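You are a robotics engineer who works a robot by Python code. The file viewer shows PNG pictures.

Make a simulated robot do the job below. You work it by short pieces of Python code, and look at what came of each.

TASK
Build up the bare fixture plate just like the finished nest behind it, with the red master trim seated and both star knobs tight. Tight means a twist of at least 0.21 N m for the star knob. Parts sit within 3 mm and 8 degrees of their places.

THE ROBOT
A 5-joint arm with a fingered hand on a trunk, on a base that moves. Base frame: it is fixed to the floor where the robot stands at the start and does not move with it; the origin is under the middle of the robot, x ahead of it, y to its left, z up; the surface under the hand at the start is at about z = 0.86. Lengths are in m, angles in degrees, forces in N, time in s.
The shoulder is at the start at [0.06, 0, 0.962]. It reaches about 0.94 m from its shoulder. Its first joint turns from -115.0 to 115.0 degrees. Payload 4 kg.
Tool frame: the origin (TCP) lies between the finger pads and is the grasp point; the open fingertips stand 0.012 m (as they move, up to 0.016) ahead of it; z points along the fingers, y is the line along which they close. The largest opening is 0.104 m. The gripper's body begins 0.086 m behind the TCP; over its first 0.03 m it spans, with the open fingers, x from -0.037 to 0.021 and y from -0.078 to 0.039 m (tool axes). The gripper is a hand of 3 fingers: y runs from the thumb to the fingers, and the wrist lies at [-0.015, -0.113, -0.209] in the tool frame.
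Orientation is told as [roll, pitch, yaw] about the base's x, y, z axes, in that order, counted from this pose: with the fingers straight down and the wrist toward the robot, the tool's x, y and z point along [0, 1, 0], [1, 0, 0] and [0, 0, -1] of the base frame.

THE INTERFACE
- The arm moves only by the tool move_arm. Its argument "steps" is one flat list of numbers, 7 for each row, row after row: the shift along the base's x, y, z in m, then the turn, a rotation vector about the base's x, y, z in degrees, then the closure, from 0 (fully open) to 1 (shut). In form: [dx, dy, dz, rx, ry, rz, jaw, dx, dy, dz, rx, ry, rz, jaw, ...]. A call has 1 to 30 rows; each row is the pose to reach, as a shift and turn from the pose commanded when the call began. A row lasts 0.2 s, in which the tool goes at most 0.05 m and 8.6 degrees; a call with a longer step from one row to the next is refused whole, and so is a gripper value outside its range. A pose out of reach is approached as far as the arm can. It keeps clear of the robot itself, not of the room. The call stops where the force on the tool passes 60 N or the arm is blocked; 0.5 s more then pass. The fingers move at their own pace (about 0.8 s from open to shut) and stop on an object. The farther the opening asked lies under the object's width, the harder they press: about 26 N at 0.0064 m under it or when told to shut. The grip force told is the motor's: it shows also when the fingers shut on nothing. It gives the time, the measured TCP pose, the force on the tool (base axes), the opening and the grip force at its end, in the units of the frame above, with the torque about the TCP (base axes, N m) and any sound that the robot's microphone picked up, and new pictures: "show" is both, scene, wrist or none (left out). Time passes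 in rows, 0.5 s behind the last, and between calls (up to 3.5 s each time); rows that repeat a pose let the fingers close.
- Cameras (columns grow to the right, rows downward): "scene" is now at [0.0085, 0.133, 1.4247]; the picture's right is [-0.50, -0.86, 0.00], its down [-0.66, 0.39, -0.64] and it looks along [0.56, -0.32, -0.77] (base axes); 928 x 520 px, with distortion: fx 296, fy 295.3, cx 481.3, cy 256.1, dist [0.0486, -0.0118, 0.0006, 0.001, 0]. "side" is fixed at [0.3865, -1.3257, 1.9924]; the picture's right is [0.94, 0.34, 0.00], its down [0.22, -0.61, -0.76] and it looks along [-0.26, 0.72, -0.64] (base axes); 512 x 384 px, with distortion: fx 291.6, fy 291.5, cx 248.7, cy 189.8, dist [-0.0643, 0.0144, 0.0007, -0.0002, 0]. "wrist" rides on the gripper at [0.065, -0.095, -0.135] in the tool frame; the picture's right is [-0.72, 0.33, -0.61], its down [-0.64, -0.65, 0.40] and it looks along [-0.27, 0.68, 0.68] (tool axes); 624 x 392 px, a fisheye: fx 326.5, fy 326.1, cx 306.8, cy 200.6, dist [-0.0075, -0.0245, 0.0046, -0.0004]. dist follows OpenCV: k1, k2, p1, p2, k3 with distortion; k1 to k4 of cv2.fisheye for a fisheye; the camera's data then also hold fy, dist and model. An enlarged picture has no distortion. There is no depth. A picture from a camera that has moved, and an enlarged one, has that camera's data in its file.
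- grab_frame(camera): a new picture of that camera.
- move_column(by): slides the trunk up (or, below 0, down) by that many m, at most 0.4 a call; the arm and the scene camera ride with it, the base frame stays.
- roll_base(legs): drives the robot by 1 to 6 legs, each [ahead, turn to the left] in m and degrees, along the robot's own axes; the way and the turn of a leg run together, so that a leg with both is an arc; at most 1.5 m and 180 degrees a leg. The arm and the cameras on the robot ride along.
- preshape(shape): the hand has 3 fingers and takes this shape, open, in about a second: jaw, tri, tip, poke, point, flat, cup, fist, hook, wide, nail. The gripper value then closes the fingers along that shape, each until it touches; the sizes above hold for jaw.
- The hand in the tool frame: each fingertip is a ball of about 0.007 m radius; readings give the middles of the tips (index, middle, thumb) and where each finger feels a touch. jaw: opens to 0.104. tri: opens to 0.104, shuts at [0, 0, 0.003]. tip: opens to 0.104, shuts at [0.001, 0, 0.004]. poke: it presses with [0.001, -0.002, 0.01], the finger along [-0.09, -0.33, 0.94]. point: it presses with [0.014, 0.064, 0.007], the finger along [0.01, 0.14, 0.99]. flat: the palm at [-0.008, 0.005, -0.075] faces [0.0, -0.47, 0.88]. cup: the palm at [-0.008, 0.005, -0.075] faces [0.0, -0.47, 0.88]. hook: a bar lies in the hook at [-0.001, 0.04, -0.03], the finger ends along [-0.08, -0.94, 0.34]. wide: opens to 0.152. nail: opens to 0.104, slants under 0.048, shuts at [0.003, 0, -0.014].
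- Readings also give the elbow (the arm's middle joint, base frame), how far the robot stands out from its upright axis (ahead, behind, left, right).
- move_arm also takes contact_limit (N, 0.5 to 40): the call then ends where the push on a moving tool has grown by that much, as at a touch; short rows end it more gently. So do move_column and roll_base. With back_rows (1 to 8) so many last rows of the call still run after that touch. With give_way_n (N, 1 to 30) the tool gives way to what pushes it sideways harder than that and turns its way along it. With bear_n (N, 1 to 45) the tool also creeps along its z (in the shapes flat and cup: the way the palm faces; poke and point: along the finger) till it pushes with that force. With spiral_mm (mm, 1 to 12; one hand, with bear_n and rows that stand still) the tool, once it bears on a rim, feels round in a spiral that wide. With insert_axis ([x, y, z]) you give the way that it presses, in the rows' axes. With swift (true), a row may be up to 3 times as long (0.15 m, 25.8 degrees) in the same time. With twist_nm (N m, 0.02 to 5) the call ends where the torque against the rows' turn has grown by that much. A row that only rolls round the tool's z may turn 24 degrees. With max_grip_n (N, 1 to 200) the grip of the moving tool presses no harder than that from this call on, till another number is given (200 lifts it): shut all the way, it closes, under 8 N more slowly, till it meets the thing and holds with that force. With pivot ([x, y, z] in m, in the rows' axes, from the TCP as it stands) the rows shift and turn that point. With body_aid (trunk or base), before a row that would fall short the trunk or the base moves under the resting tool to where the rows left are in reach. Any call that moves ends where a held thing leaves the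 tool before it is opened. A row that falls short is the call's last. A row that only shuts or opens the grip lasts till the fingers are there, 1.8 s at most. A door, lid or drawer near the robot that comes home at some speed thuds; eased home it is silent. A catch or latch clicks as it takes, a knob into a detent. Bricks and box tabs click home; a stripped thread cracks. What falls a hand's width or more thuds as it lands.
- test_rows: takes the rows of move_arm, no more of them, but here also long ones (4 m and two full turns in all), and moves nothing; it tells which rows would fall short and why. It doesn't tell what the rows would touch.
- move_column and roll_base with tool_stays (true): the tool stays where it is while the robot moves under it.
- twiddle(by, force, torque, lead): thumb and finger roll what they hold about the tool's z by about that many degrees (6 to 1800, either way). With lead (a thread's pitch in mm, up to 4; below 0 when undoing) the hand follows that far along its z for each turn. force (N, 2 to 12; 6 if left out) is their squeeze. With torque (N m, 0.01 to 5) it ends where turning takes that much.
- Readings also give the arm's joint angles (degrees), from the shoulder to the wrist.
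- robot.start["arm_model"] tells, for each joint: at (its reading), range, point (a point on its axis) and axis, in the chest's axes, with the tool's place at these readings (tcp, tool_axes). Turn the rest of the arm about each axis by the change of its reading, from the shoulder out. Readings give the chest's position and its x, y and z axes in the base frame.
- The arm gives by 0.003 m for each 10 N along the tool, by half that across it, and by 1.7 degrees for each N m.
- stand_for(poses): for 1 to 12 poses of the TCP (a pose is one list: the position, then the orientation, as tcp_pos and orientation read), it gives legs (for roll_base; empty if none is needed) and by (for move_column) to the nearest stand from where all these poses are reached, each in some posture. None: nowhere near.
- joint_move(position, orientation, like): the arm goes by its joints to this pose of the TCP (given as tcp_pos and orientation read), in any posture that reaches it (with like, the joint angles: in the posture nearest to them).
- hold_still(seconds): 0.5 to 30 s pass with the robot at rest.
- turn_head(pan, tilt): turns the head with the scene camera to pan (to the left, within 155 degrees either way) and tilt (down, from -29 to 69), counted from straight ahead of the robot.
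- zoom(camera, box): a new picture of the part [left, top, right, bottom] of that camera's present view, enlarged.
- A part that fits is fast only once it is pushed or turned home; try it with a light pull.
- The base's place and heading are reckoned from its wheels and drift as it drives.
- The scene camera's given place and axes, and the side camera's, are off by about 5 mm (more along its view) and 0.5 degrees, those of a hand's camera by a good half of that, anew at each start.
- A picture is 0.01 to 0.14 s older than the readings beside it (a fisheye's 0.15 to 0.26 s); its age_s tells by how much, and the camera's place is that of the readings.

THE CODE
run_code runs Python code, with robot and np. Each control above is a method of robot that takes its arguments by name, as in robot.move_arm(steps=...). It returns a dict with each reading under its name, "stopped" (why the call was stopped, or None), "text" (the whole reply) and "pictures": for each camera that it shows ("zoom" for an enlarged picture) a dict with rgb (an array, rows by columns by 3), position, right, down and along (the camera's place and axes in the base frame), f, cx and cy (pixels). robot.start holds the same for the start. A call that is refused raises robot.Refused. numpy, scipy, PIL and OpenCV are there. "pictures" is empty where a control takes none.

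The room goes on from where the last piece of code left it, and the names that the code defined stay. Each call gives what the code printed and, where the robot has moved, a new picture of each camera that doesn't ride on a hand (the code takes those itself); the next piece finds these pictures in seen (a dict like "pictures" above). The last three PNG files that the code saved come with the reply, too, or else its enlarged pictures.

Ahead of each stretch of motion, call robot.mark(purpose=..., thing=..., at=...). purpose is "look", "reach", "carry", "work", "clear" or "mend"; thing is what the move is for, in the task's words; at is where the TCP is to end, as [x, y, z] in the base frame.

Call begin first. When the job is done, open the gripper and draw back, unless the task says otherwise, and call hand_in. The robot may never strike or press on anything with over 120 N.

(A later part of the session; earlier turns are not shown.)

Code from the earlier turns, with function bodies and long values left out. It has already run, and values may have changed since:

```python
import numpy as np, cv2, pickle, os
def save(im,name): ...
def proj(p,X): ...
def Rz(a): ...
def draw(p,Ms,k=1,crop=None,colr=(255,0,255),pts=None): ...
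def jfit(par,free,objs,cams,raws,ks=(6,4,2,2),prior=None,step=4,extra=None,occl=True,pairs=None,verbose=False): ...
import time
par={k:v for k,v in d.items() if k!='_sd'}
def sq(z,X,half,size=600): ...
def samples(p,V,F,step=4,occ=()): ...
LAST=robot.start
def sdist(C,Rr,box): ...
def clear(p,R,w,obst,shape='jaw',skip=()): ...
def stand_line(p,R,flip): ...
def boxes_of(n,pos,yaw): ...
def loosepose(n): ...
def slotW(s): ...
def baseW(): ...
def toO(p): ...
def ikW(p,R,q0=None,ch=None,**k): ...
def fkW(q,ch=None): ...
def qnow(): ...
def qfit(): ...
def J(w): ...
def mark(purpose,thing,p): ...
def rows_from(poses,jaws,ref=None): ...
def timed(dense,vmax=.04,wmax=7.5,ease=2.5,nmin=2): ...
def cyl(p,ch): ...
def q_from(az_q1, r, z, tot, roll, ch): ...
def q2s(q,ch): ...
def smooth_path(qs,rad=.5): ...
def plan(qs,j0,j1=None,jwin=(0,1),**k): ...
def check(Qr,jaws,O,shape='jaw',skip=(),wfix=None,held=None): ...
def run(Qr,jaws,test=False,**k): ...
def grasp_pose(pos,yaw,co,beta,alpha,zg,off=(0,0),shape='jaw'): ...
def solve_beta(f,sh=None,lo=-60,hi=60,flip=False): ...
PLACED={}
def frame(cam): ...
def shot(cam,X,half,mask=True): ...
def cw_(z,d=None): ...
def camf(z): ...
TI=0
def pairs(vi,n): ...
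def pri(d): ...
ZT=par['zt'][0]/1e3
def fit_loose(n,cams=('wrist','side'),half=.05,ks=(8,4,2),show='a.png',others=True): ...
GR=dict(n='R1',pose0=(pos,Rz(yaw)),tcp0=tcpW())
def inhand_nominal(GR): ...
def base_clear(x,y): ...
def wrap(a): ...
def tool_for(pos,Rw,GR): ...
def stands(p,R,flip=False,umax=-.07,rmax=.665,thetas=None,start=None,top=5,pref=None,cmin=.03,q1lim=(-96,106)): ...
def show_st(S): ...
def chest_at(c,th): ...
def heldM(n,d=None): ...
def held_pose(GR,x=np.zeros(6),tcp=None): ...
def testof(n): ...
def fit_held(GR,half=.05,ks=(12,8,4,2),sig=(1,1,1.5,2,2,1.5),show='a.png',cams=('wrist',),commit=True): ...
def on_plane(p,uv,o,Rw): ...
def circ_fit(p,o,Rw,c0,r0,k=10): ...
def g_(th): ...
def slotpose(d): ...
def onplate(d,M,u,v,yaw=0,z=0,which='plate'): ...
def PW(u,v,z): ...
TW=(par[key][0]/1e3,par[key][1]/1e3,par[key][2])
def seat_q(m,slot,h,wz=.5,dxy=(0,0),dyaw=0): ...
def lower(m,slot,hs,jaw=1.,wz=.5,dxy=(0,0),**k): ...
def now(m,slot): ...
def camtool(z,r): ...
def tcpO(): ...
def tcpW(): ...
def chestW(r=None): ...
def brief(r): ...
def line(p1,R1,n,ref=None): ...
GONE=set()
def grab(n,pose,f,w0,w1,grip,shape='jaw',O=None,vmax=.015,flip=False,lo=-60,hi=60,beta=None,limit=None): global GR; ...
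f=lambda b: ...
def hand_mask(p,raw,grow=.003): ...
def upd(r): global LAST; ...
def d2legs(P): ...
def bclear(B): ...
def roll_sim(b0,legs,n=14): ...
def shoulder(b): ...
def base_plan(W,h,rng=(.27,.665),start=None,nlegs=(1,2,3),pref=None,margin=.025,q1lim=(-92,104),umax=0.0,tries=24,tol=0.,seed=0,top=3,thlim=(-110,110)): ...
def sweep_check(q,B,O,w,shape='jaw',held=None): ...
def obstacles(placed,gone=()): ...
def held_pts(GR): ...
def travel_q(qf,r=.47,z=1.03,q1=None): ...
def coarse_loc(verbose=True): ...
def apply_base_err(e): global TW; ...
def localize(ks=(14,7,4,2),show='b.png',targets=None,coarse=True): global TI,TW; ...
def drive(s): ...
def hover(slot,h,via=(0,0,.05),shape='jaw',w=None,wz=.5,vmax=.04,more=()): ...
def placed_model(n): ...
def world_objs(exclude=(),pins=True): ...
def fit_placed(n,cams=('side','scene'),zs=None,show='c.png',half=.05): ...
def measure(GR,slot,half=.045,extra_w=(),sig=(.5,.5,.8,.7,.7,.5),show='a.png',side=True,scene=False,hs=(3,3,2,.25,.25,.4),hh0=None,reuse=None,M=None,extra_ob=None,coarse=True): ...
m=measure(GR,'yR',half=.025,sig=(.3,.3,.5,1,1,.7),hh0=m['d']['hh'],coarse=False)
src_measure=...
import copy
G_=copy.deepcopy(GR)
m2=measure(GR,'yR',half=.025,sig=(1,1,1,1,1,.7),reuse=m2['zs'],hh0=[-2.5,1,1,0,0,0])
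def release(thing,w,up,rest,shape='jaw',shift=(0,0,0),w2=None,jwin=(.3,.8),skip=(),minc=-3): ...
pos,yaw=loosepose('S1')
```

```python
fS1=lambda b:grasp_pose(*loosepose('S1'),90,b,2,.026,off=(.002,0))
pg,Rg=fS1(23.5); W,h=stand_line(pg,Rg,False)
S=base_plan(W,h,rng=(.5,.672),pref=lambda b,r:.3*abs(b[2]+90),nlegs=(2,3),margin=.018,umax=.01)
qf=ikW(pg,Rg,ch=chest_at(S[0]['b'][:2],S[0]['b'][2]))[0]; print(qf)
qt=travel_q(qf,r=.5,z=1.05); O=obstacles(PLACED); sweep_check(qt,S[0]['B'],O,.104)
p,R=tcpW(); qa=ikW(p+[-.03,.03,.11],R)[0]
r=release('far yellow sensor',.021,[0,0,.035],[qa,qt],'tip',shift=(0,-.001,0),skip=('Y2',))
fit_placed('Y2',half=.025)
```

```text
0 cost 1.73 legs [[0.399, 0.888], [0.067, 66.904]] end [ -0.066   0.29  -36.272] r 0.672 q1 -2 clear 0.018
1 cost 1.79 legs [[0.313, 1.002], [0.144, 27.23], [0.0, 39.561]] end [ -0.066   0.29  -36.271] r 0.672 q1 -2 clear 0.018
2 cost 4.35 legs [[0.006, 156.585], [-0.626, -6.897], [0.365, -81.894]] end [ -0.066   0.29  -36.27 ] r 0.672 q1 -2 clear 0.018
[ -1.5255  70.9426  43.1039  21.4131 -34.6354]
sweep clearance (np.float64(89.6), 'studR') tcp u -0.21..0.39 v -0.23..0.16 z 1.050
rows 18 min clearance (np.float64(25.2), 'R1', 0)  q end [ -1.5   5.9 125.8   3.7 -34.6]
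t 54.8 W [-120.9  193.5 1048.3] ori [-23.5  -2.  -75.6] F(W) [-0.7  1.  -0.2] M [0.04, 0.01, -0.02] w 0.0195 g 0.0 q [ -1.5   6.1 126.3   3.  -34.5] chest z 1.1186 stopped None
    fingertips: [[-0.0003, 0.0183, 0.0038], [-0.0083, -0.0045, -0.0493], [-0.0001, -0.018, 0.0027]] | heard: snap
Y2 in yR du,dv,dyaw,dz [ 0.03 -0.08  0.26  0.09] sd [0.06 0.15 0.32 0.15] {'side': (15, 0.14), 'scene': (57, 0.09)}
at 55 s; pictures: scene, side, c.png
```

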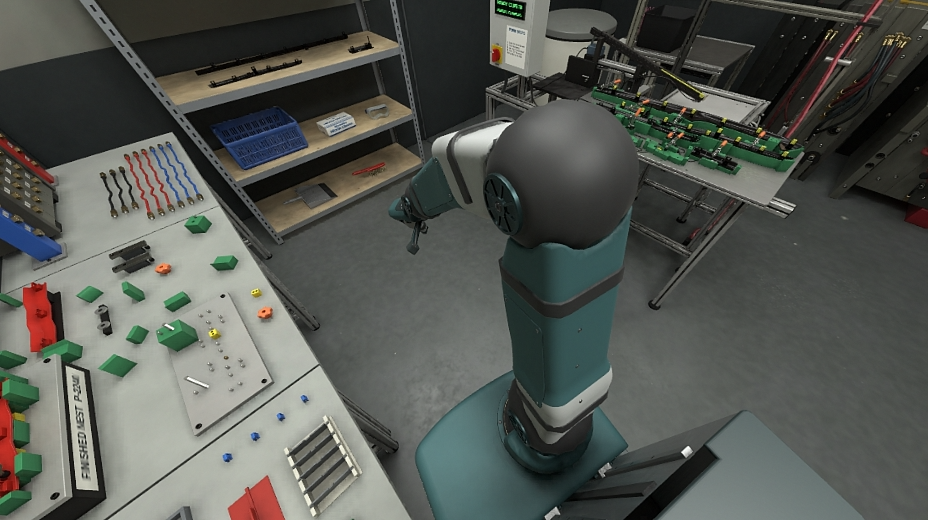

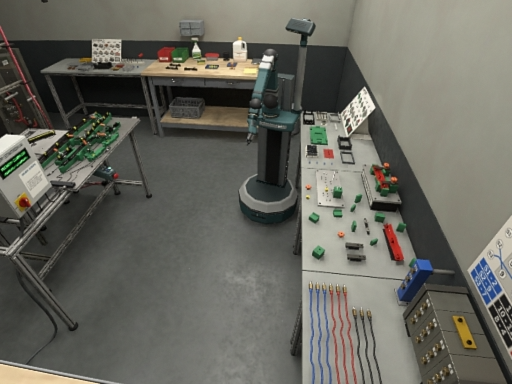

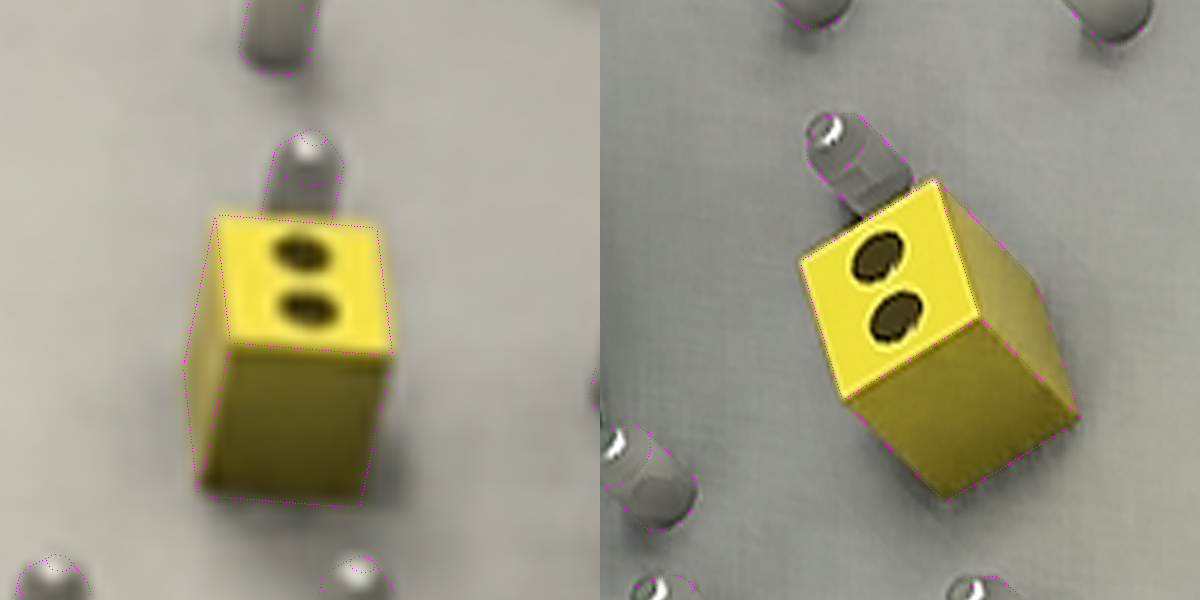

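```python
mark('reach','tall support block',pg)
r=upd(robot.preshape(shape='jaw'))
r=drive(S[0]); zs=localize()
b=solve_beta(fS1); pg,Rg=fS1(b); print(b,ikW(pg,Rg)[0],clear(pg,Rg,.058,obstacles(PLACED,('S1',))))
```

```text
t 62.9 stopped None planned [ -0.066   0.29  -36.272] odo [ -0.061   0.296 -33.621]
coarse 15 -1.55 [ 0.02  0.   -2.5 ]
base [ -0.042   0.304 -36.537] odometry error [19.35  8.23 -2.92] n 832 med 0.65
25.422204839636187 [ -0.0715  67.5496  50.6099  16.4251 -37.0618] [(np.float64(10.7), 'nest'), (np.float64(16.7), 'table'), (np.float64(25.6), 'T'), (np.float64(30.6), 'bar')]
at 67 s; pictures: scene, side, b.png
```

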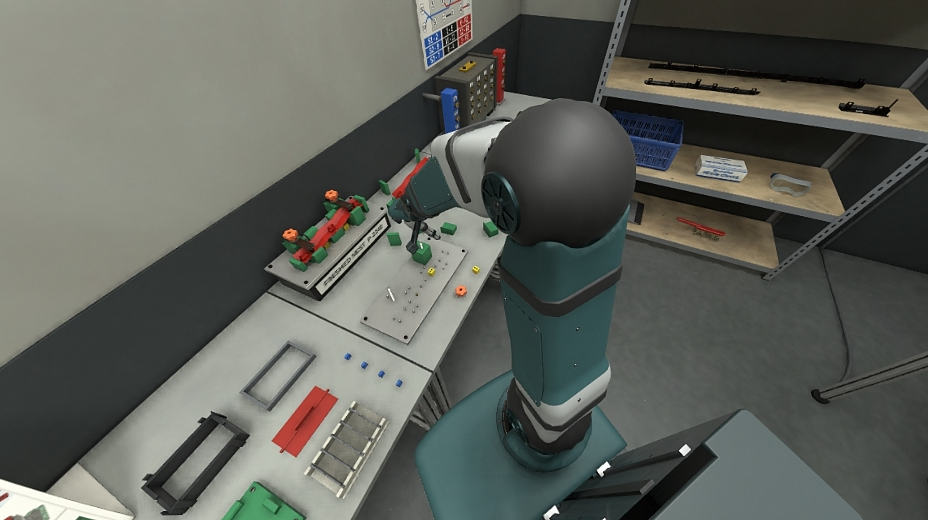

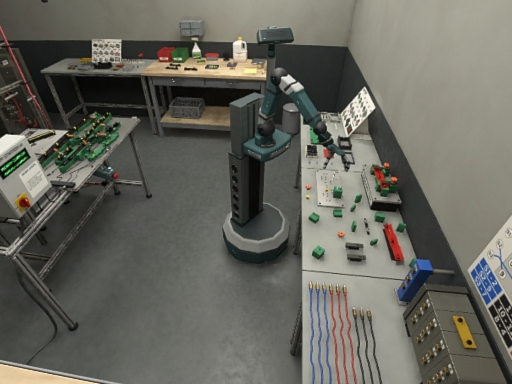

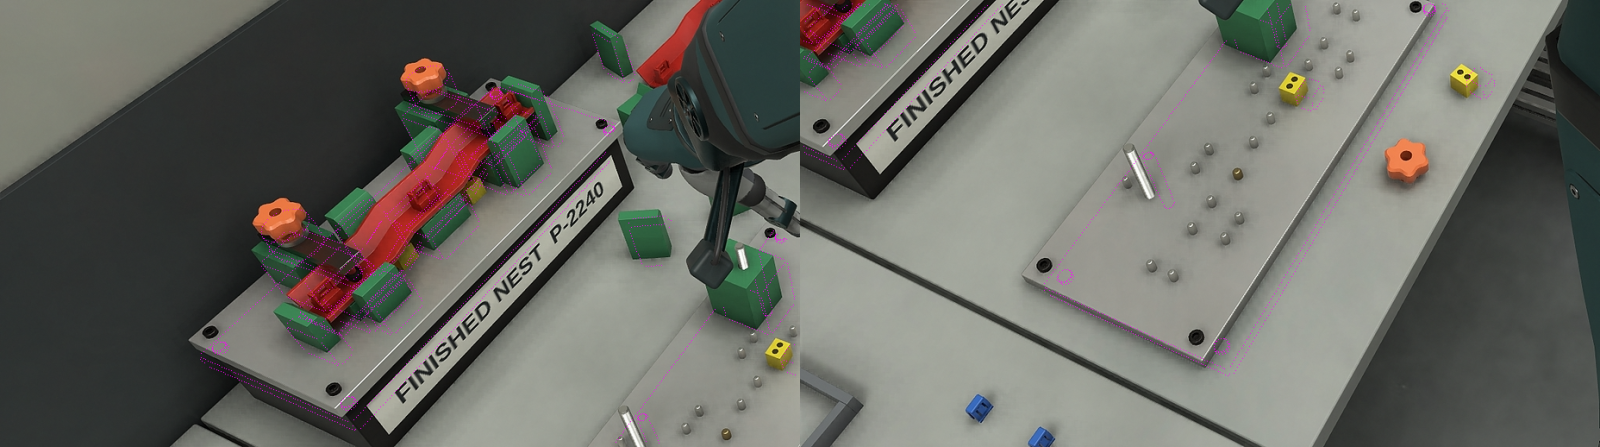

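```python
def chamfer_loc(zs,ob,span=(.045,.045,4.5),n=(19,19,19),ctr=None):
    Ms=[o[0](par) for o in ob.values()]; use=[o[1]!='occ' for o in ob.values()]; data=[]
    for z in zs:
        p=cw_(z); g=cv2.GaussianBlur(z['rgb'],(0,0),1.2); e=cv2.Canny(g,18,40)>0; dt=cv2.distanceTransform((~e).astype(np.uint8),cv2.DIST_L2,3)
        X=[]
        for i,(V,F) in enumerate(Ms):
            if not use[i]: continue
            Sx=samples(p,V,F,12,[mm for j,mm in enumerate(Ms) if j!=i and np.linalg.norm(mm[0].mean(0)-V.mean(0))<.2])
            if Sx:
                a,b,t,sil=[np.array(v) for v in zip(*Sx)]; Y=(V[a]+t[:,None]*(V[b]-V[a]))[sil]
                X.append(Y[::3] if len(V)>20 else Y)
        if X: X=np.vstack(X); X=X[::len(X)//300+1]; data.append((p,dt,X,p['f']/np.linalg.norm(X.mean(0)-p['position'])))
    c=np.vstack([d[2] for d in data]).mean(0); best=np.zeros(3); span=np.array(span)
    for lev in range(2):
        g=[best[i]+np.linspace(-span[i],span[i],n[i] if lev==0 else 9) for i in range(3)]; sc=np.zeros([len(v) for v in g]); cap=.005 if lev==0 else .0025
        D=np.stack(np.meshgrid(g[0],g[1],indexing='ij'),-1).reshape(-1,1,2)
        for p,dt,X,ppm in data:
            h,w=dt.shape
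            for k,a in enumerate(g[2]):
                Y=(X-c)@Rz(a).T+c; Z_=np.concatenate([Y[None,:,:2]+D,np.broadcast_to(Y[None,:,2:],(len(D),len(Y),1))],-1).reshape(-1,3)
                u=proj(p,Z_).round().astype(int); ins=(u[:,0]>=0)&(u[:,0]<w)&(u[:,1]>=0)&(u[:,1]<h)
                v=np.where(ins,np.minimum(dt[np.clip(u[:,1],0,h-1),np.clip(u[:,0],0,w-1)]/ppm,cap),cap*.7)
                sc[:,:,k]+=v.reshape(len(g[0]),len(g[1]),-1).sum(-1)
        i=np.unravel_index(sc.argmin(),sc.shape); best=np.array([g[j][i[j]] for j in range(3)]); span=span/7
    return best,c,sc.min()/sum(len(d[2]) for d in data)*1e3
def localize(ks=(7,4,2),show='b.png',targets=None,span=(.05,.05,4.5)):
    global TW,TI
    b00=baseW(); TI+=1; key='T%d'%TI; par[key]=np.array([TW[0]*1e3,TW[1]*1e3,TW[2]])
    tg=targets or [([.396,.1,.875],.14),([.40,-.16,.875],.14),([.58,-.3,.88],.18),([.68,.03,.96],.16)]
    zs=[z for z in (shot('scene',X,h) for X,h in tg) if z is not None and z['mask'].mean()>.15]
    ob=world_objs(pins=False); ob={k:((lambda m:lambda d:m)(v[0](par)),v[1]) for k,v in ob.items()}
    e,c,sc=chamfer_loc(zs,ob,span)
    R=Rz(-e[2])[:2,:2]; t=R@(np.array(TW[:2])-c[:2]-e[:2])+c[:2]; par[key]=np.array([t[0]*1e3,t[1]*1e3,TW[2]-e[2]])
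    T00=par[key].copy(); bo=np.array(LAST['chest position'][:2])
    def bb(T): return np.r_[Rz(T[2])[:2,:2]@bo*1e3+T[:2],T[2]]
    d,info=jfit(par,[key],ob,[camf(z) for z in zs],zs,ks=ks,step=8,prior=lambda d:(bb(d[key])-bb(T00))/[20,20,2])
    par[key]=d[key]; TW=(d[key][0]/1e3,d[key][1]/1e3,d[key][2])
    n=sum(v[0] for v in info.values()); print('base',baseW().round(3),'odometry error',((baseW()-b00)*[1e3,1e3,1]).round(2),'chamfer %.2f'%sc,'n',n,'med',round(sum(v[0]*v[1] for v in info.values())/max(n,1),2))
    Ms=[o[0](d) for o in ob.values()]; zs2=sorted(range(len(zs)),key=lambda i:-sum(v[0] for k,v in info.items() if k[0]==i))[:2]
    if show: save(np.hstack([cv2.resize(draw(cw_(zs[i]),Ms),(720,402),interpolation=cv2.INTER_AREA) for i in zs2]),show)
    return zs
k_='T%d'%(TI-1); TW=(par[k_][0]/1e3,par[k_][1]/1e3,par[k_][2])
t=time.time(); zs=localize(); print(time.time()-t)
b=solve_beta(fS1); pg,Rg=fS1(b); print(b,ikW(pg,Rg)[0],clear(pg,Rg,.058,obstacles(PLACED,('S1',))))
```

```text
base [ -0.063   0.294 -35.258] odometry error [-1.98 -1.87 -1.64] chamfer 0.65 n 2133 med 0.27
10.63134217262268
23.97048944754754 [ -0.0787  71.1465  43.1367  20.967  -35.24  ] [(np.float64(12.8), 'nest'), (np.float64(16.8), 'table'), (np.float64(25.4), 'T'), (np.float64(30.6), 'bar')]
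at 69 s; pictures: b.png
```

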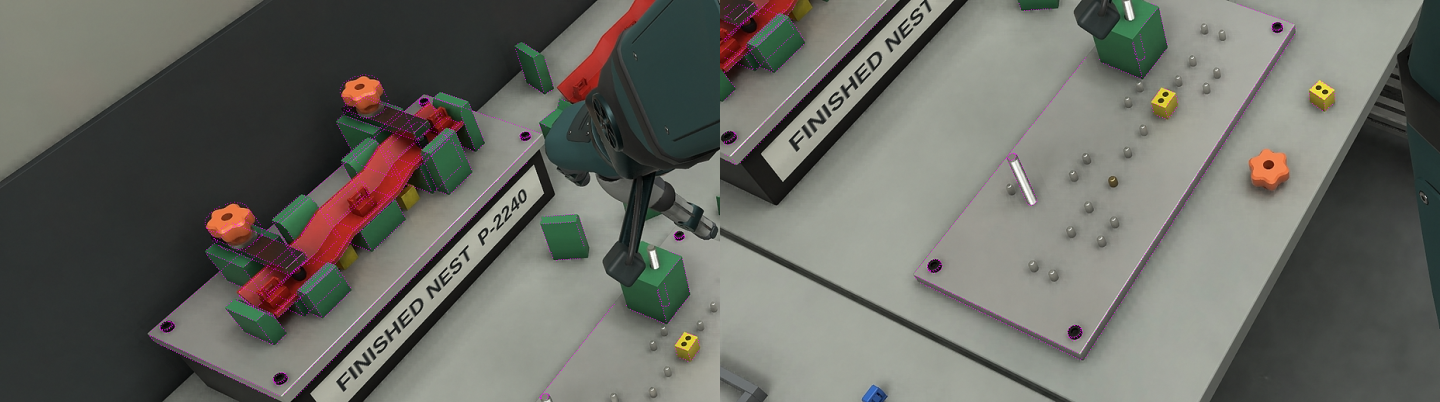

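```python
def approach(n,f,w,h=.035,via=(0,0,.06),shape='jaw',j0=None,flip=False,more=(),minc=3,lo=-60,hi=60,vmax=.04,hv=None):
    b=solve_beta(f,flip=flip,lo=lo,hi=hi); pg,Rg=f(b); hv=np.array([0,0,h]) if hv is None else np.array(hv)
    qh,e,rr=ikW(pg+hv,Rg,q0=qnow()); qa=ikW(pg+hv+np.array(via),Rg,q0=qnow())[0]
    j0=J(LAST['gripper_width']) if j0 is None else j0
    Qr,js=plan([*more,qa,qh],j0,J(w),jwin=(0,.6),vmax=vmax); c,lim=check(Qr,js,obstacles(PLACED,GONE),shape); print('beta %.1f'%b,'at grasp',clear(pg,Rg,w,obstacles(PLACED,GONE|{n}),shape))
    assert c>minc and not lim and e<1e-3
    r=run(Qr,js); return r
r=approach('S1',fS1,.060,h=.035,via=(-.03,0,.06))
res,zs=fit_loose('S1',ks=(24,12,6,3))
pT,RT=tcpW(); X=pT+RT@[0.02,-.03,-.06]
save(np.hstack([sq(cw_(shot(c,X,.12)),X,.12,600)['rgb'] for c in('side','scene')]),'b.png')
```

```text
rows 12 min clearance (np.float64(19.2), 'S1', 11)  q end [ -0.1  67.8  43.8  23.6 -35.2]
beta 24.0 at grasp [(np.float64(12.8), 'nest'), (np.float64(16.9), 'table'), (np.float64(25.2), 'T'), (np.float64(29.7), 'bar')]
t 74.4 W [ 643.9 -216.1  924.3] ori [-24.2  -1.9  -7.6] F(W) [ 1.   0.3 -0.5] M [0.01, -0.04, 0.01] w 0.0596 g 0.1 q [  0.   67.9  43.6  23.5 -35.4] chest z 1.1206 stopped None
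    fingertips: [[0.0061, 0.0369, 0.0038], [-0.011, 0.0382, 0.0041], [-0.0004, -0.0378, 0.0032]]
wrist [ 643.8  -212.2   -98.76] delta [-0.12  2.23 -0.22] [0.01 0.01 0.03] {(0, 'S1'): (385, 0.55)}
side [ 643.88 -214.53  -98.41] delta [-0.04 -0.11  0.13] [0.09 0.1  0.28] {(0, 'S1'): (70, 0.07)}
at 74 s; pictures: scene, side, a.png, b.png
```

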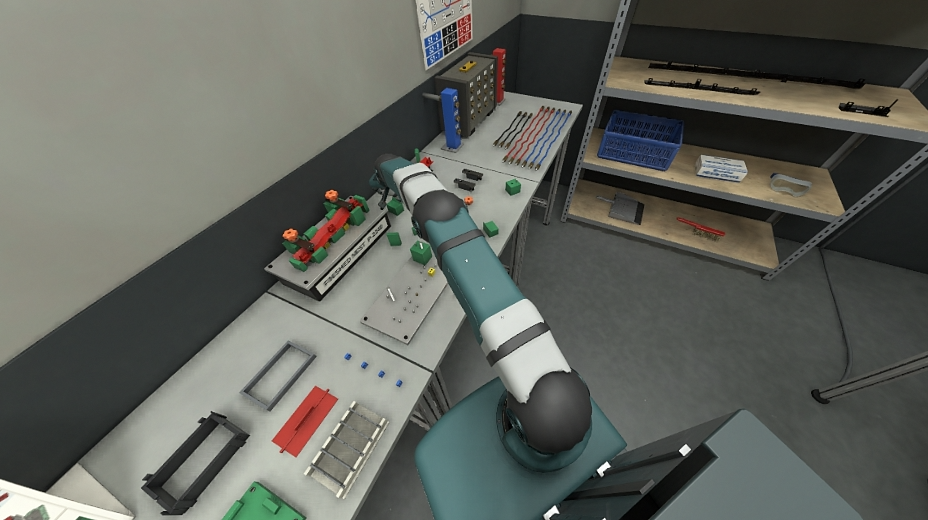

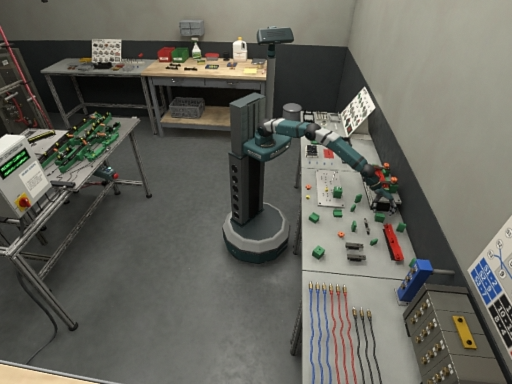

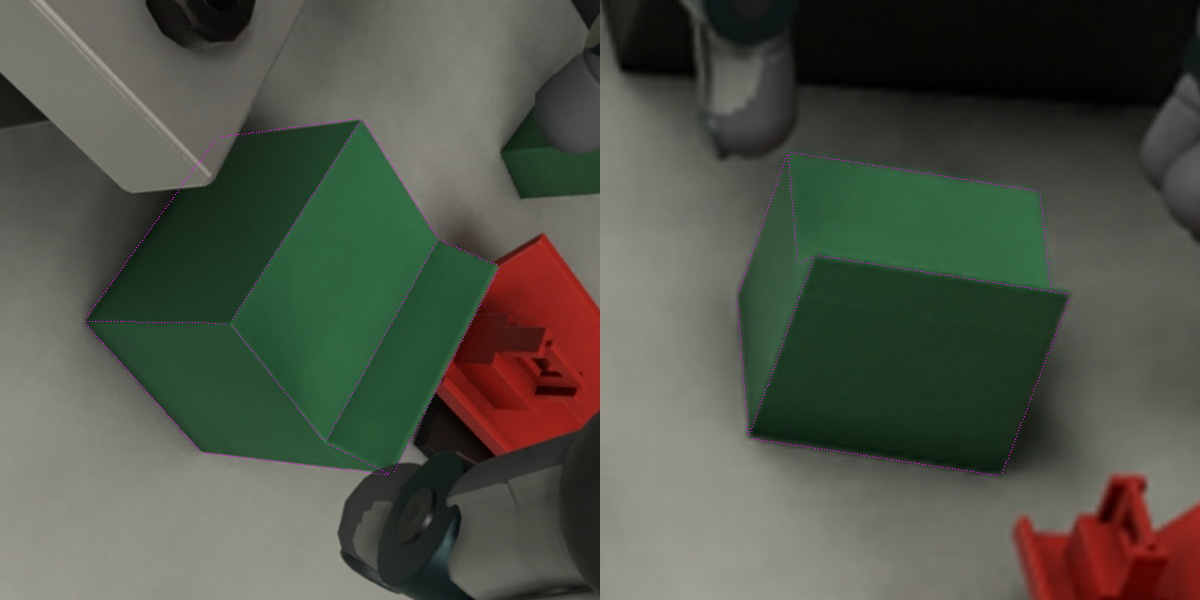

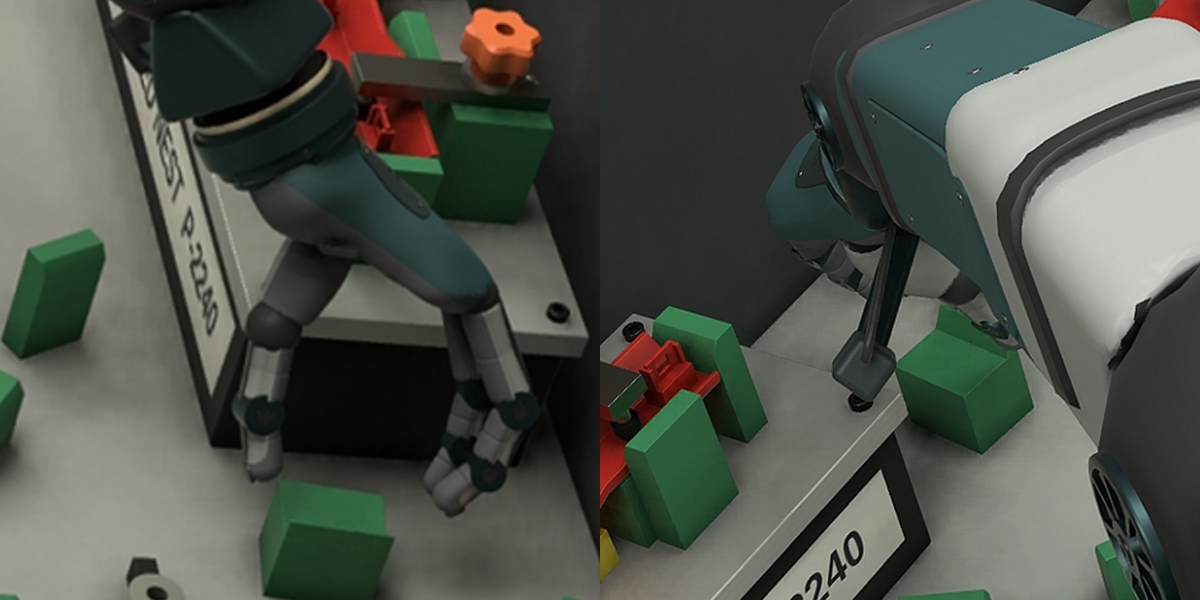

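```python
pos=np.r_[(res['wrist'][:2]*.7+res['side'][:2]*.3)/1e3,ZT]; yaw=res['wrist'][2]
f=lambda b:grasp_pose(pos,yaw,90,b,2,.026,off=(.002,0))
r=grab('S1',(pos,yaw),f,.06,.056,18,limit=8)
x=fit_held(GR,half=.04,ks=(16,8,4,2),sig=(2,2,2,2,2,2),commit=False)
```

```text
beta 23.6 q [ -0.1  70.9  43.5  21.  -34.8] [ 0. -0.  0.]
t 77.6 W [ 644.9 -211.7  891. ] ori [-23.8  -1.7  -7.6] F(W) [0.1 0.4 0.6] M [0.0, 0.02, -0.04] w 0.0368 g 17.8 q [ -0.3  70.9  43.1  21.4 -35. ] chest z 1.1206 stopped None
    fingertips: [[0.0067, 0.025, 0.0037], [-0.0111, 0.0259, 0.004], [0.0, -0.0271, 0.0028]] | touch: [[0.0065, 0.0208, 0.0041], [-0.0112, 0.021, 0.0048], [0.0, -0.0231, 0.0025]]
err [1.17 0.84 1.29] [-0.08  0.15  0.31]
in-hand change [ 1.55  0.12 -0.78  0.09 -0.27  0.38] [0.03 0.03 0.06 0.04 0.04 0.04] {(0, 'S1'): (229, 0.28)}
at 78 s; pictures: scene, side, a.png
```

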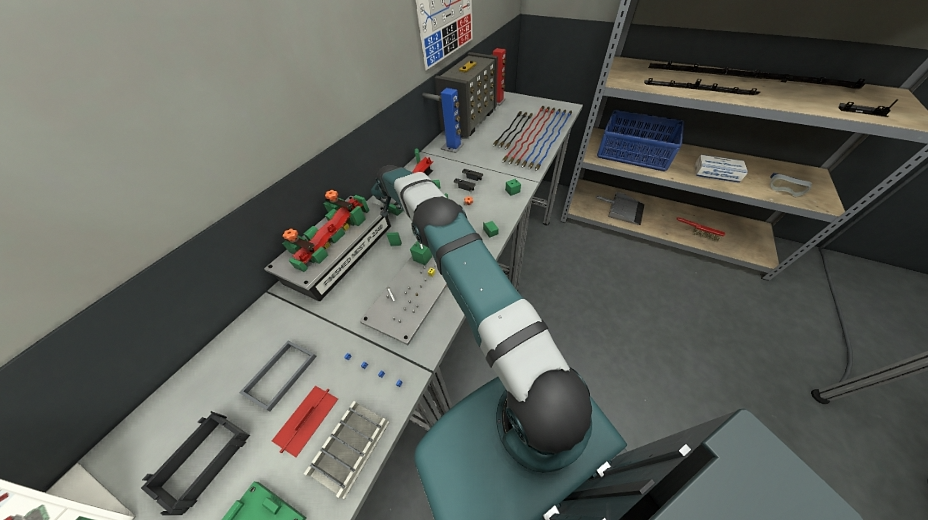

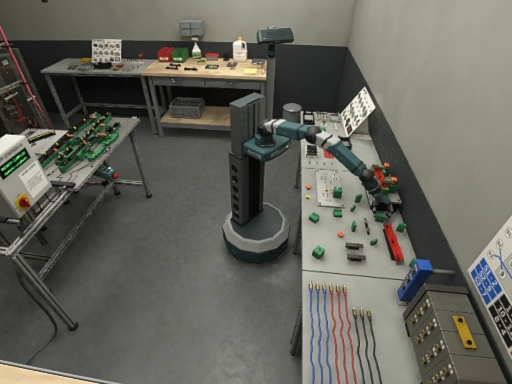

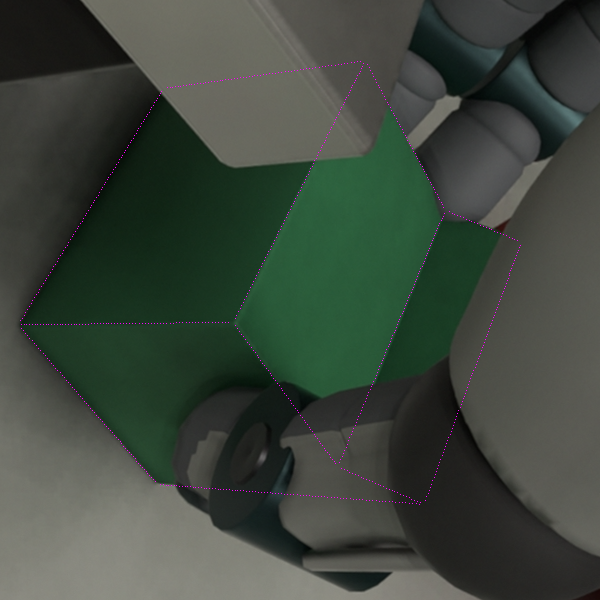

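```python
def plan_place(slot,flip=False,**k):
    ps,ys=slotW(slot); pt,Rt=tool_for(ps,Rz(ys),GR); W,h=stand_line(pt,Rt,flip)
    S=base_plan(W,h,**k); return S,pt,Rt
def lift(qt,w,ups=((0,0,.04),(-.03,0,.12)),shape='jaw',minc=0):
    p,R=tcpW(); qs=[ikW(p+np.array(u),R,q0=qnow())[0] for u in ups]
    Qr,js=plan([*qs,qt],1.); c,lim=check(Qr,js,obstacles(PLACED,GONE),shape,wfix=w,held=held_pts(GR)); assert c>minc and not lim
    return run(Qr,js)
S,pt,Rt=plan_place('sR',rng=(.5,.668),pref=lambda b,r:.4*abs(b[2]-90),nlegs=(2,3,4),margin=.02,umax=.02,tries=30,top=5)
```

```text
0 cost 3.79 legs [[-0.074, -54.967], [1.06, -0.13], [0.081, 81.78]] end [-0.053 -0.759 -8.574] r 0.668 q1 -72 clear 0.020
1 cost 3.83 legs [[-0.073, -55.306], [0.903, -1.463], [0.226, 36.902], [0.0, 46.551]] end [-0.053 -0.759 -8.574] r 0.668 q1 -72 clear 0.020
2 cost 4.13 legs [[-0.04, 117.224], [-1.209, 20.449], [0.108, -46.888]] end [-0.028 -0.817 55.527] r 0.668 q1 -8 clear 0.018
3 cost 4.14 legs [[-0.04, 117.576], [-1.11, 17.925], [-0.094, -23.068], [0.11, -21.648]] end [-0.028 -0.817 55.527] r 0.668 q1 -8 clear 0.018
at 78 s; pictures: none, as the robot has not moved
```

```python
mark('carry','tall support block',pt)
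qf=ikW(pt,Rt,ch=chest_at(S[0]['b'][:2],S[0]['b'][2]))[0]; qt=travel_q(qf,r=.48,z=1.03); print(qf)
sweep_check(qt,S[0]['B'],obstacles(PLACED,GONE),.044,held=held_pts(GR))
r=lift(qt,.044,ups=((-.003,-.003,.04),(-.05,0,.125)))
x=fit_held(GR,half=.04,ks=(16,8,4,2),sig=(2,2,2,2,2,2))
S,pt,Rt=plan_place('sR',rng=(.5,.668),nlegs=(3,),margin=.022,umax=.02,tries=20,top=1,thlim=(-20,20),q1lim=(-85,100))
r=upd(robot.turn_head(pan=40,tilt=52))
r=drive(S[0]); zs=localize()
print(ikW(*tool_for(slotW('sR')[0],Rz(slotW('sR')[1]),GR),tool=GR['t']))
```

```text
[-71.6514  68.6164  45.7731  21.0804 -35.0585]
sweep clearance (np.float64(67.8), 'held-studR') tcp u 0.23..0.42 v -0.92..0.51 z 1.030
rows 27 min clearance (np.float64(-10.5), 'held-nest', 6)  q end [-71.7   5.5 130.8  -0.8 -35.1]
Traceback (most recent call last):
  File "code65", line 4, in <module>
    r=lift(qt,.044,ups=((-.003,-.003,.04),(-.05,0,.125)))
  File "code64", line 6, in lift
    Qr,js=plan([*qs,qt],1.); c,lim=check(Qr,js,obstacles(PLACED,GONE),shape,wfix=w,held=held_pts(GR)); assert c>minc and not lim
                                                                                                              ^^^^^^^^^^^^^^^^^^
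AssertionError
at 78 s; pictures: none, as the robot has not moved
```

```python
r=lift(qt,.044,ups=((-.003,-.003,.04),(-.05,0,.125),(-.22,.16,.14)),minc=8)
x=fit_held(GR,half=.04,ks=(16,8,4,2),sig=(2,2,2,2,2,2))
S,pt,Rt=plan_place('sR',rng=(.5,.668),nlegs=(3,),margin=.022,umax=.02,tries=20,top=1,thlim=(-20,20),q1lim=(-85,100))
r=upd(robot.turn_head(pan=40,tilt=52))
r=drive(S[0]); zs=localize()
print(ikW(*tool_for(slotW('sR')[0],Rz(slotW('sR')[1]),GR),tool=GR['t']))
```

```text
rows 27 min clearance (np.float64(19.9), 'nest', 0)  q end [-71.7   5.5 130.8  -0.8 -35.1]
t 83.5 W [ 377.7  537.8 1030.9] ori [-23.6  -1.9  63.5] F(W) [-0.1  0.8 -0.7] M [0.01, 0.0, 0.03] w 0.0367 g 18.0 q [-71.7   5.3 130.8  -0.7 -34.8] chest z 1.1206 stopped None
    fingertips: [[0.0067, 0.025, 0.0037], [-0.0111, 0.0259, 0.004], [-0.0015, -0.0281, 0.0026]] | touch: [[0.0058, 0.0211, 0.0036], [-0.0115, 0.0217, 0.0032], [-0.0017, -0.0235, 0.0038]]
in-hand change [ 0.62  0.2  -0.2  -0.07 -0.12 -0.92] [0.02 0.04 0.06 0.04 0.03 0.03] {(0, 'S1'): (309, 0.25)}
0 cost 3.29 legs [[-0.072, -56.064], [1.021, -0.208], [0.112, 75.683]] end [ -0.058  -0.748 -15.846] r 0.668 q1 -78 clear 0.020
t 96.3 stopped None planned [ -0.058  -0.748 -15.846] odo [ -0.103  -0.746 -18.127]
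    ['touch: [[0.0068, 0.0206, 0.0035], [-0.0109, 0.0215, 0.0043], [0.0001, -0.0233, 0.0025]]']
base [ -0.084  -0.76  -19.096] odometry error [ 18.45 -13.44  -0.97] chamfer 0.55 n 2703 med 0.32
(array([-80.4448,  79.6187,  24.0295,  31.6234, -35.518 ]), np.float64(3.6889968274849426e-07), array([-0.2853, -0.5222, -0.5361]))
at 96 s; pictures: scene, side, a.png, b.png
```

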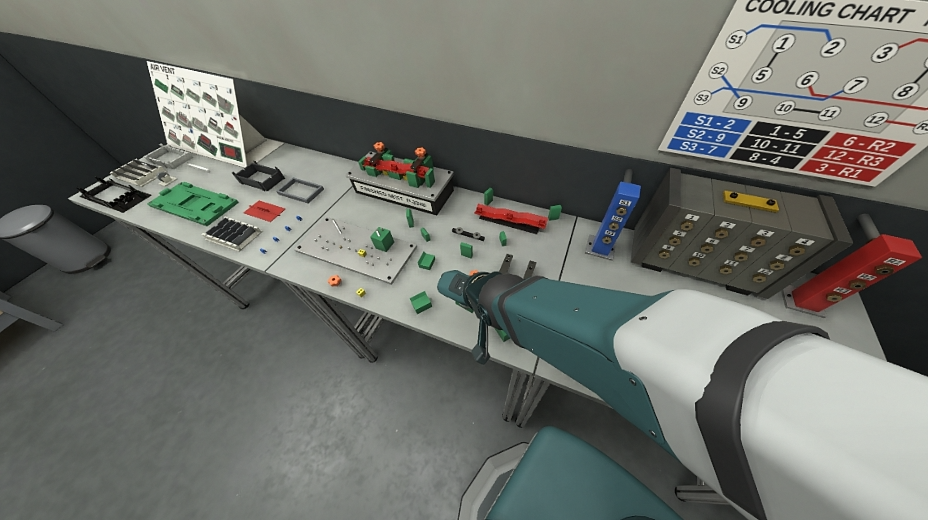

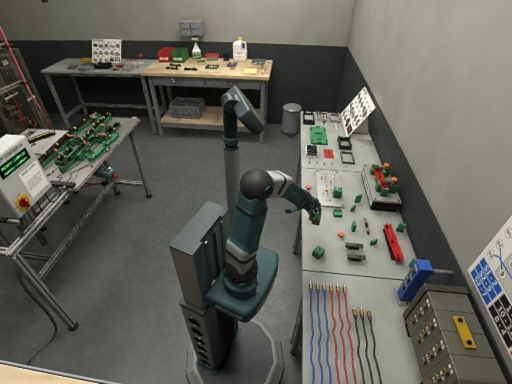

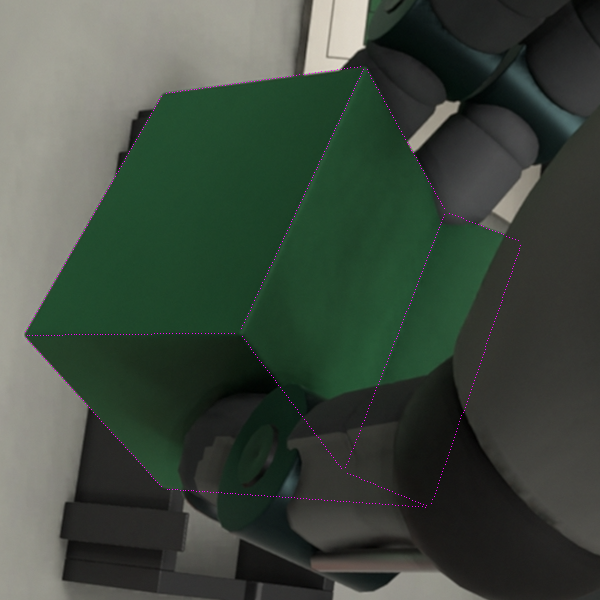

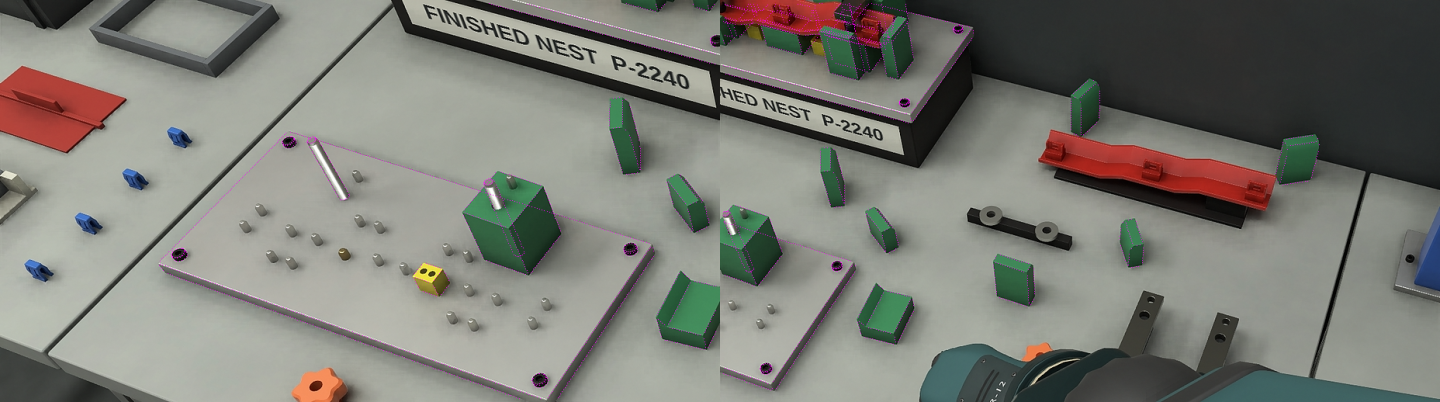

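```python
r=hover('sR',.016,via=(-.01,-.02,.05),w=.044)
m=measure(GR,'sR',half=.04,sig=(.3,.3,.4,.3,.3,.3))
G_=copy.deepcopy(GR)
r=upd(robot.hold_still(seconds=.5)); brief(r)
m=measure(GR,'sR',half=.04,sig=(.3,.3,.4,.3,.3,.3),hh0=m['d']['hh'])
```

```text
residual rot [-0.12 -0.22 -0.91]
rows 13 min clearance (np.float64(11.5), 'held-Y2', 12)  q end [-80.4  78.   24.5  32.7 -35. ]
t 99.5 W [378.  -51.6 920.5] ori [-23.8  -2.1  88.6] F(W) [ 1.2  1.  -1.1] M [0.0, 0.02, 0.0] w 0.0365 g 18.2 q [-80.6  76.9  26.6  31.6 -34.9] chest z 1.1196 stopped None
    fingertips: [[0.0056, 0.0245, 0.004], [-0.0105, 0.0252, 0.0043], [0.0, -0.0278, 0.0034]] | touch: [[0.0052, 0.0208, 0.0043], [-0.0107, 0.0208, 0.0038], [-0.0007, -0.0224, 0.0024]]
err [-1.22  1.03  1.33]
x [-0.19  0.12 -0.12 -0.22  0.51  1.26] hh [ 3.53 -0.85 -0.22 -0.45  0.44 -0.14] side [-0.05 -0.23] {'wrist': (3148, 0.76), 'wrist*': (555, 0.3), 'side': (854, 0.25), 'side*': (52, 0.22)}
OFFSET from seat mm [ 1.98  0.46 17.28] rot [ 0.36  0.76 -2.08]
t 100.0 W [378.2 -51.4 920.5] ori [-23.8  -2.1  88.6] F(W) [-0.2 -0.  -1.2] M [0.0, -0.01, 0.01] w 0.0365 g 17.8 q [-80.6  76.8  26.7  31.5 -34.9] chest z 1.1196 stopped None
    mean force: [-0.33, -0.17, -0.55] | fingertips: [[0.0056, 0.0245, 0.004], [-0.0105, 0.0252, 0.0043], [0.0, -0.0278, 0.0034]] | touch: [[0.006, 0.0207, 0.0041], [-0.011, 0.0205, 0.003], [0.0007, -0.0234, 0.0026]]
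x [-0.04  0.04  0.12 -0.08  0.06  0.11] hh [ 3.17 -1.18  0.65 -0.36  0.37 -0.11] side [-0.11 -0.36] {'wrist': (3178, 0.77), 'wrist*': (561, 0.24), 'side': (857, 0.25), 'side*': (51, 0.21)}
OFFSET from seat mm [ 1.88  0.51 18.03] rot [ 0.59  0.72 -2.1 ]
at 100 s; pictures: scene, side, a.png
```

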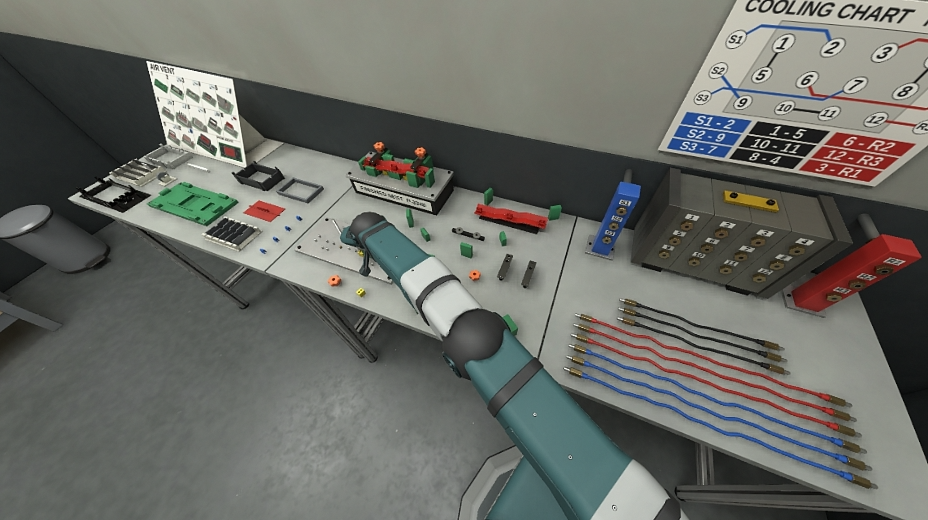

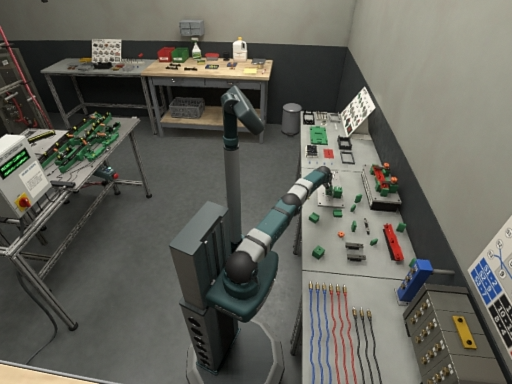

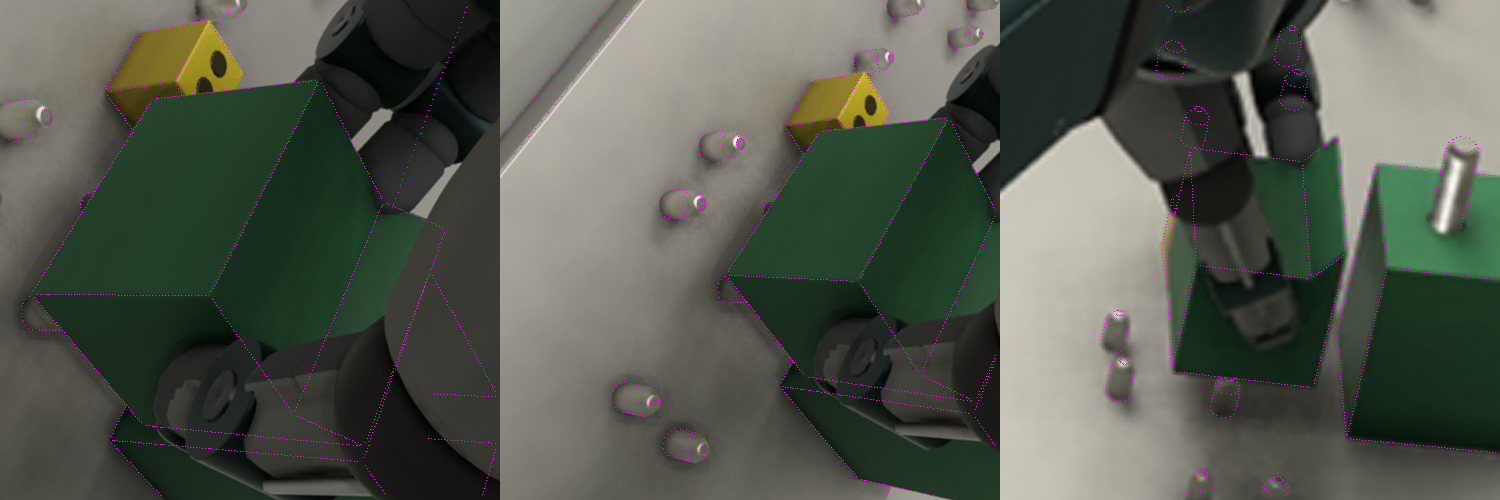

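```python
r=lower(m,'sR',[15,12.5,11,9,7,4,1.5,0,-2],wz=.8,contact_limit=8)
m2=measure(GR,'sR',half=.04,sig=(1,1,1,1,1,1),hh0=m['d']['hh'])
```

```text
residual rot [-0.2  -0.36 -0.58] q [-80.7  79.   25.7  30.5 -36.8]
t 101.9 W [377.2 -52.1 912.5] ori [-24.8  -1.2  90.2] F(W) [ 0.2 -0.1  2.2] M [-0.01, 0.0, 0.04] w 0.0368 g 18.1 q [-80.7  77.9  25.9  31.6 -36.7] chest z 1.1195 stopped stopped in row 7: the force on the tool changed by as much as was asked; the commanded pose now lies on the row's line, as far along as the tool got
    fingertips: [[0.0059, 0.0238, 0.0027], [-0.0105, 0.0252, 0.0043], [0.0, -0.0278, 0.0034]] | touch: [[0.0064, 0.0209, 0.0028], [-0.0107, 0.0199, 0.0034], [0.0, -0.0234, 0.0028]] | stopped in row 7: the force on the tool changed by as much as was asked; the commanded pose now lies on the row's line, as far along as the tool got
by readings: offset [ 1.43 -0.6  10.07] rot [-0.31 -0.25 -0.61]
x [-0.4  -0.27 -0.39 -0.21  1.18 -0.51] hh [ 4.03 -0.73  0.77 -0.3   0.38 -0.28] side [-0.09 -0.34] {'wrist': (2910, 0.79), 'wrist*': (566, 0.17), 'side': (828, 0.26), 'side*': (56, 0.34)}
OFFSET from seat mm [ 1.88 -0.4  10.69] rot [-0.28  0.93 -0.2 ]
at 102 s; pictures: scene, side, a.png
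```

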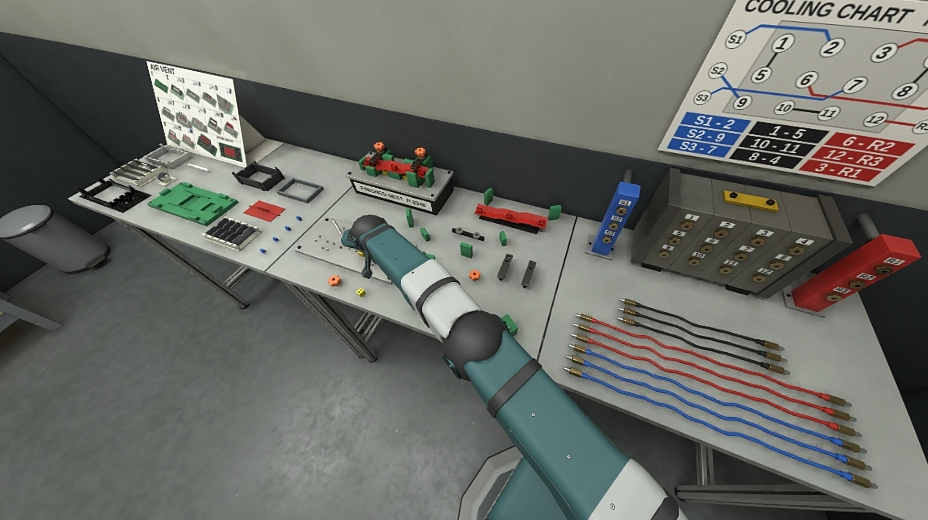

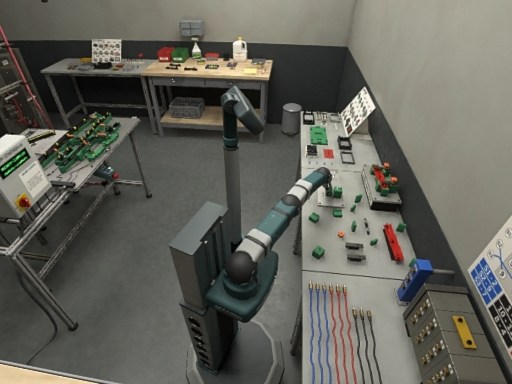

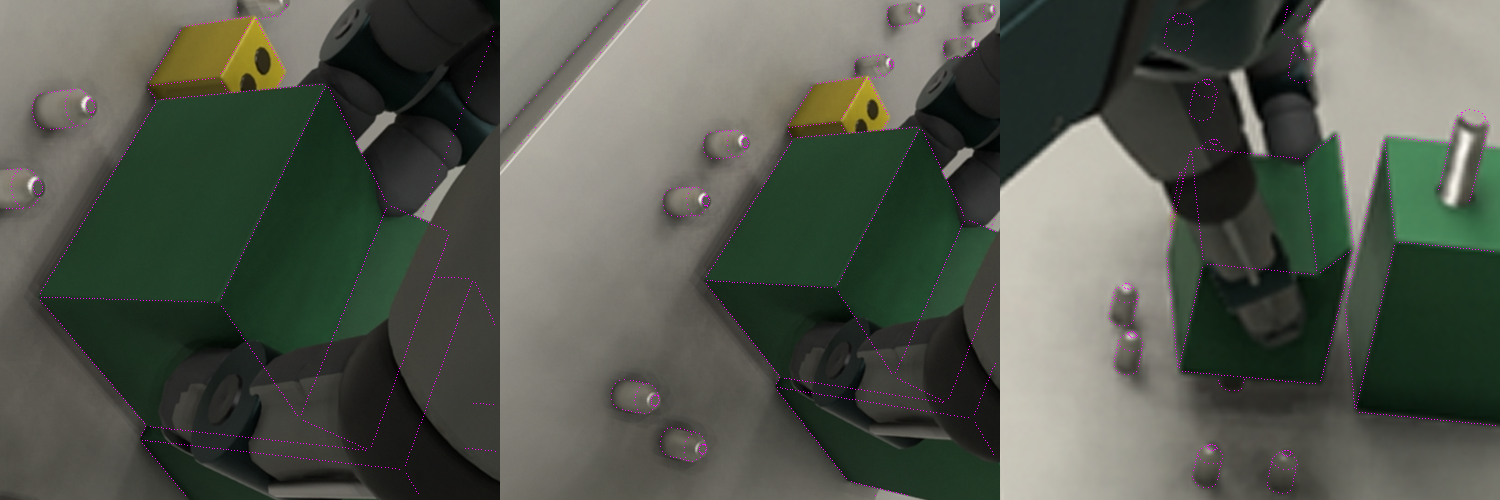

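```python
m=m2
r=lower(m,'sR',[11.2,11,10.5,9,7,4,1.5,0,-2],wz=.8,contact_limit=8)
m2=measure(GR,'sR',half=.04,sig=(1,1,1,1,1,1),hh0=m['d']['hh'])
```

```text
residual rot [0.1  0.19 0.31] q [-80.8  77.8  28.3  28.6 -37.4]
t 104.2 W [373.8 -52.8 901.4] ori [-25.6  -1.7  90.7] F(W) [-0.6 -1.1  4.6] M [0.0, -0.01, 0.0] w 0.0368 g 17.9 q [-80.9  77.3  29.2  28.2 -37.4] chest z 1.12 stopped None
    fingertips: [[0.0059, 0.0238, 0.0027], [-0.0105, 0.0252, 0.0043], [0.0, -0.0278, 0.0034]] | touch: [[0.0064, 0.0212, 0.0031], [-0.0108, 0.0214, 0.0034], [-0.0008, -0.0231, 0.0026]]
by readings: offset [-1.13 -0.88 -0.42] rot [0.19 0.15 0.36]
x [-0.37  0.07 -0.03  0.2   0.72 -0.38] hh [ 4.98  0.58  1.02 -0.16  0.31 -0.07] side [-0.07 -0.24] {'wrist': (2390, 0.57), 'wrist*': (424, 0.23), 'side': (835, 0.28), 'side*': (58, 0.17)}
OFFSET from seat mm [-0.17  0.39  0.02] rot [-0.01  0.79  0.85]
at 104 s; pictures: scene, side, a.png
```

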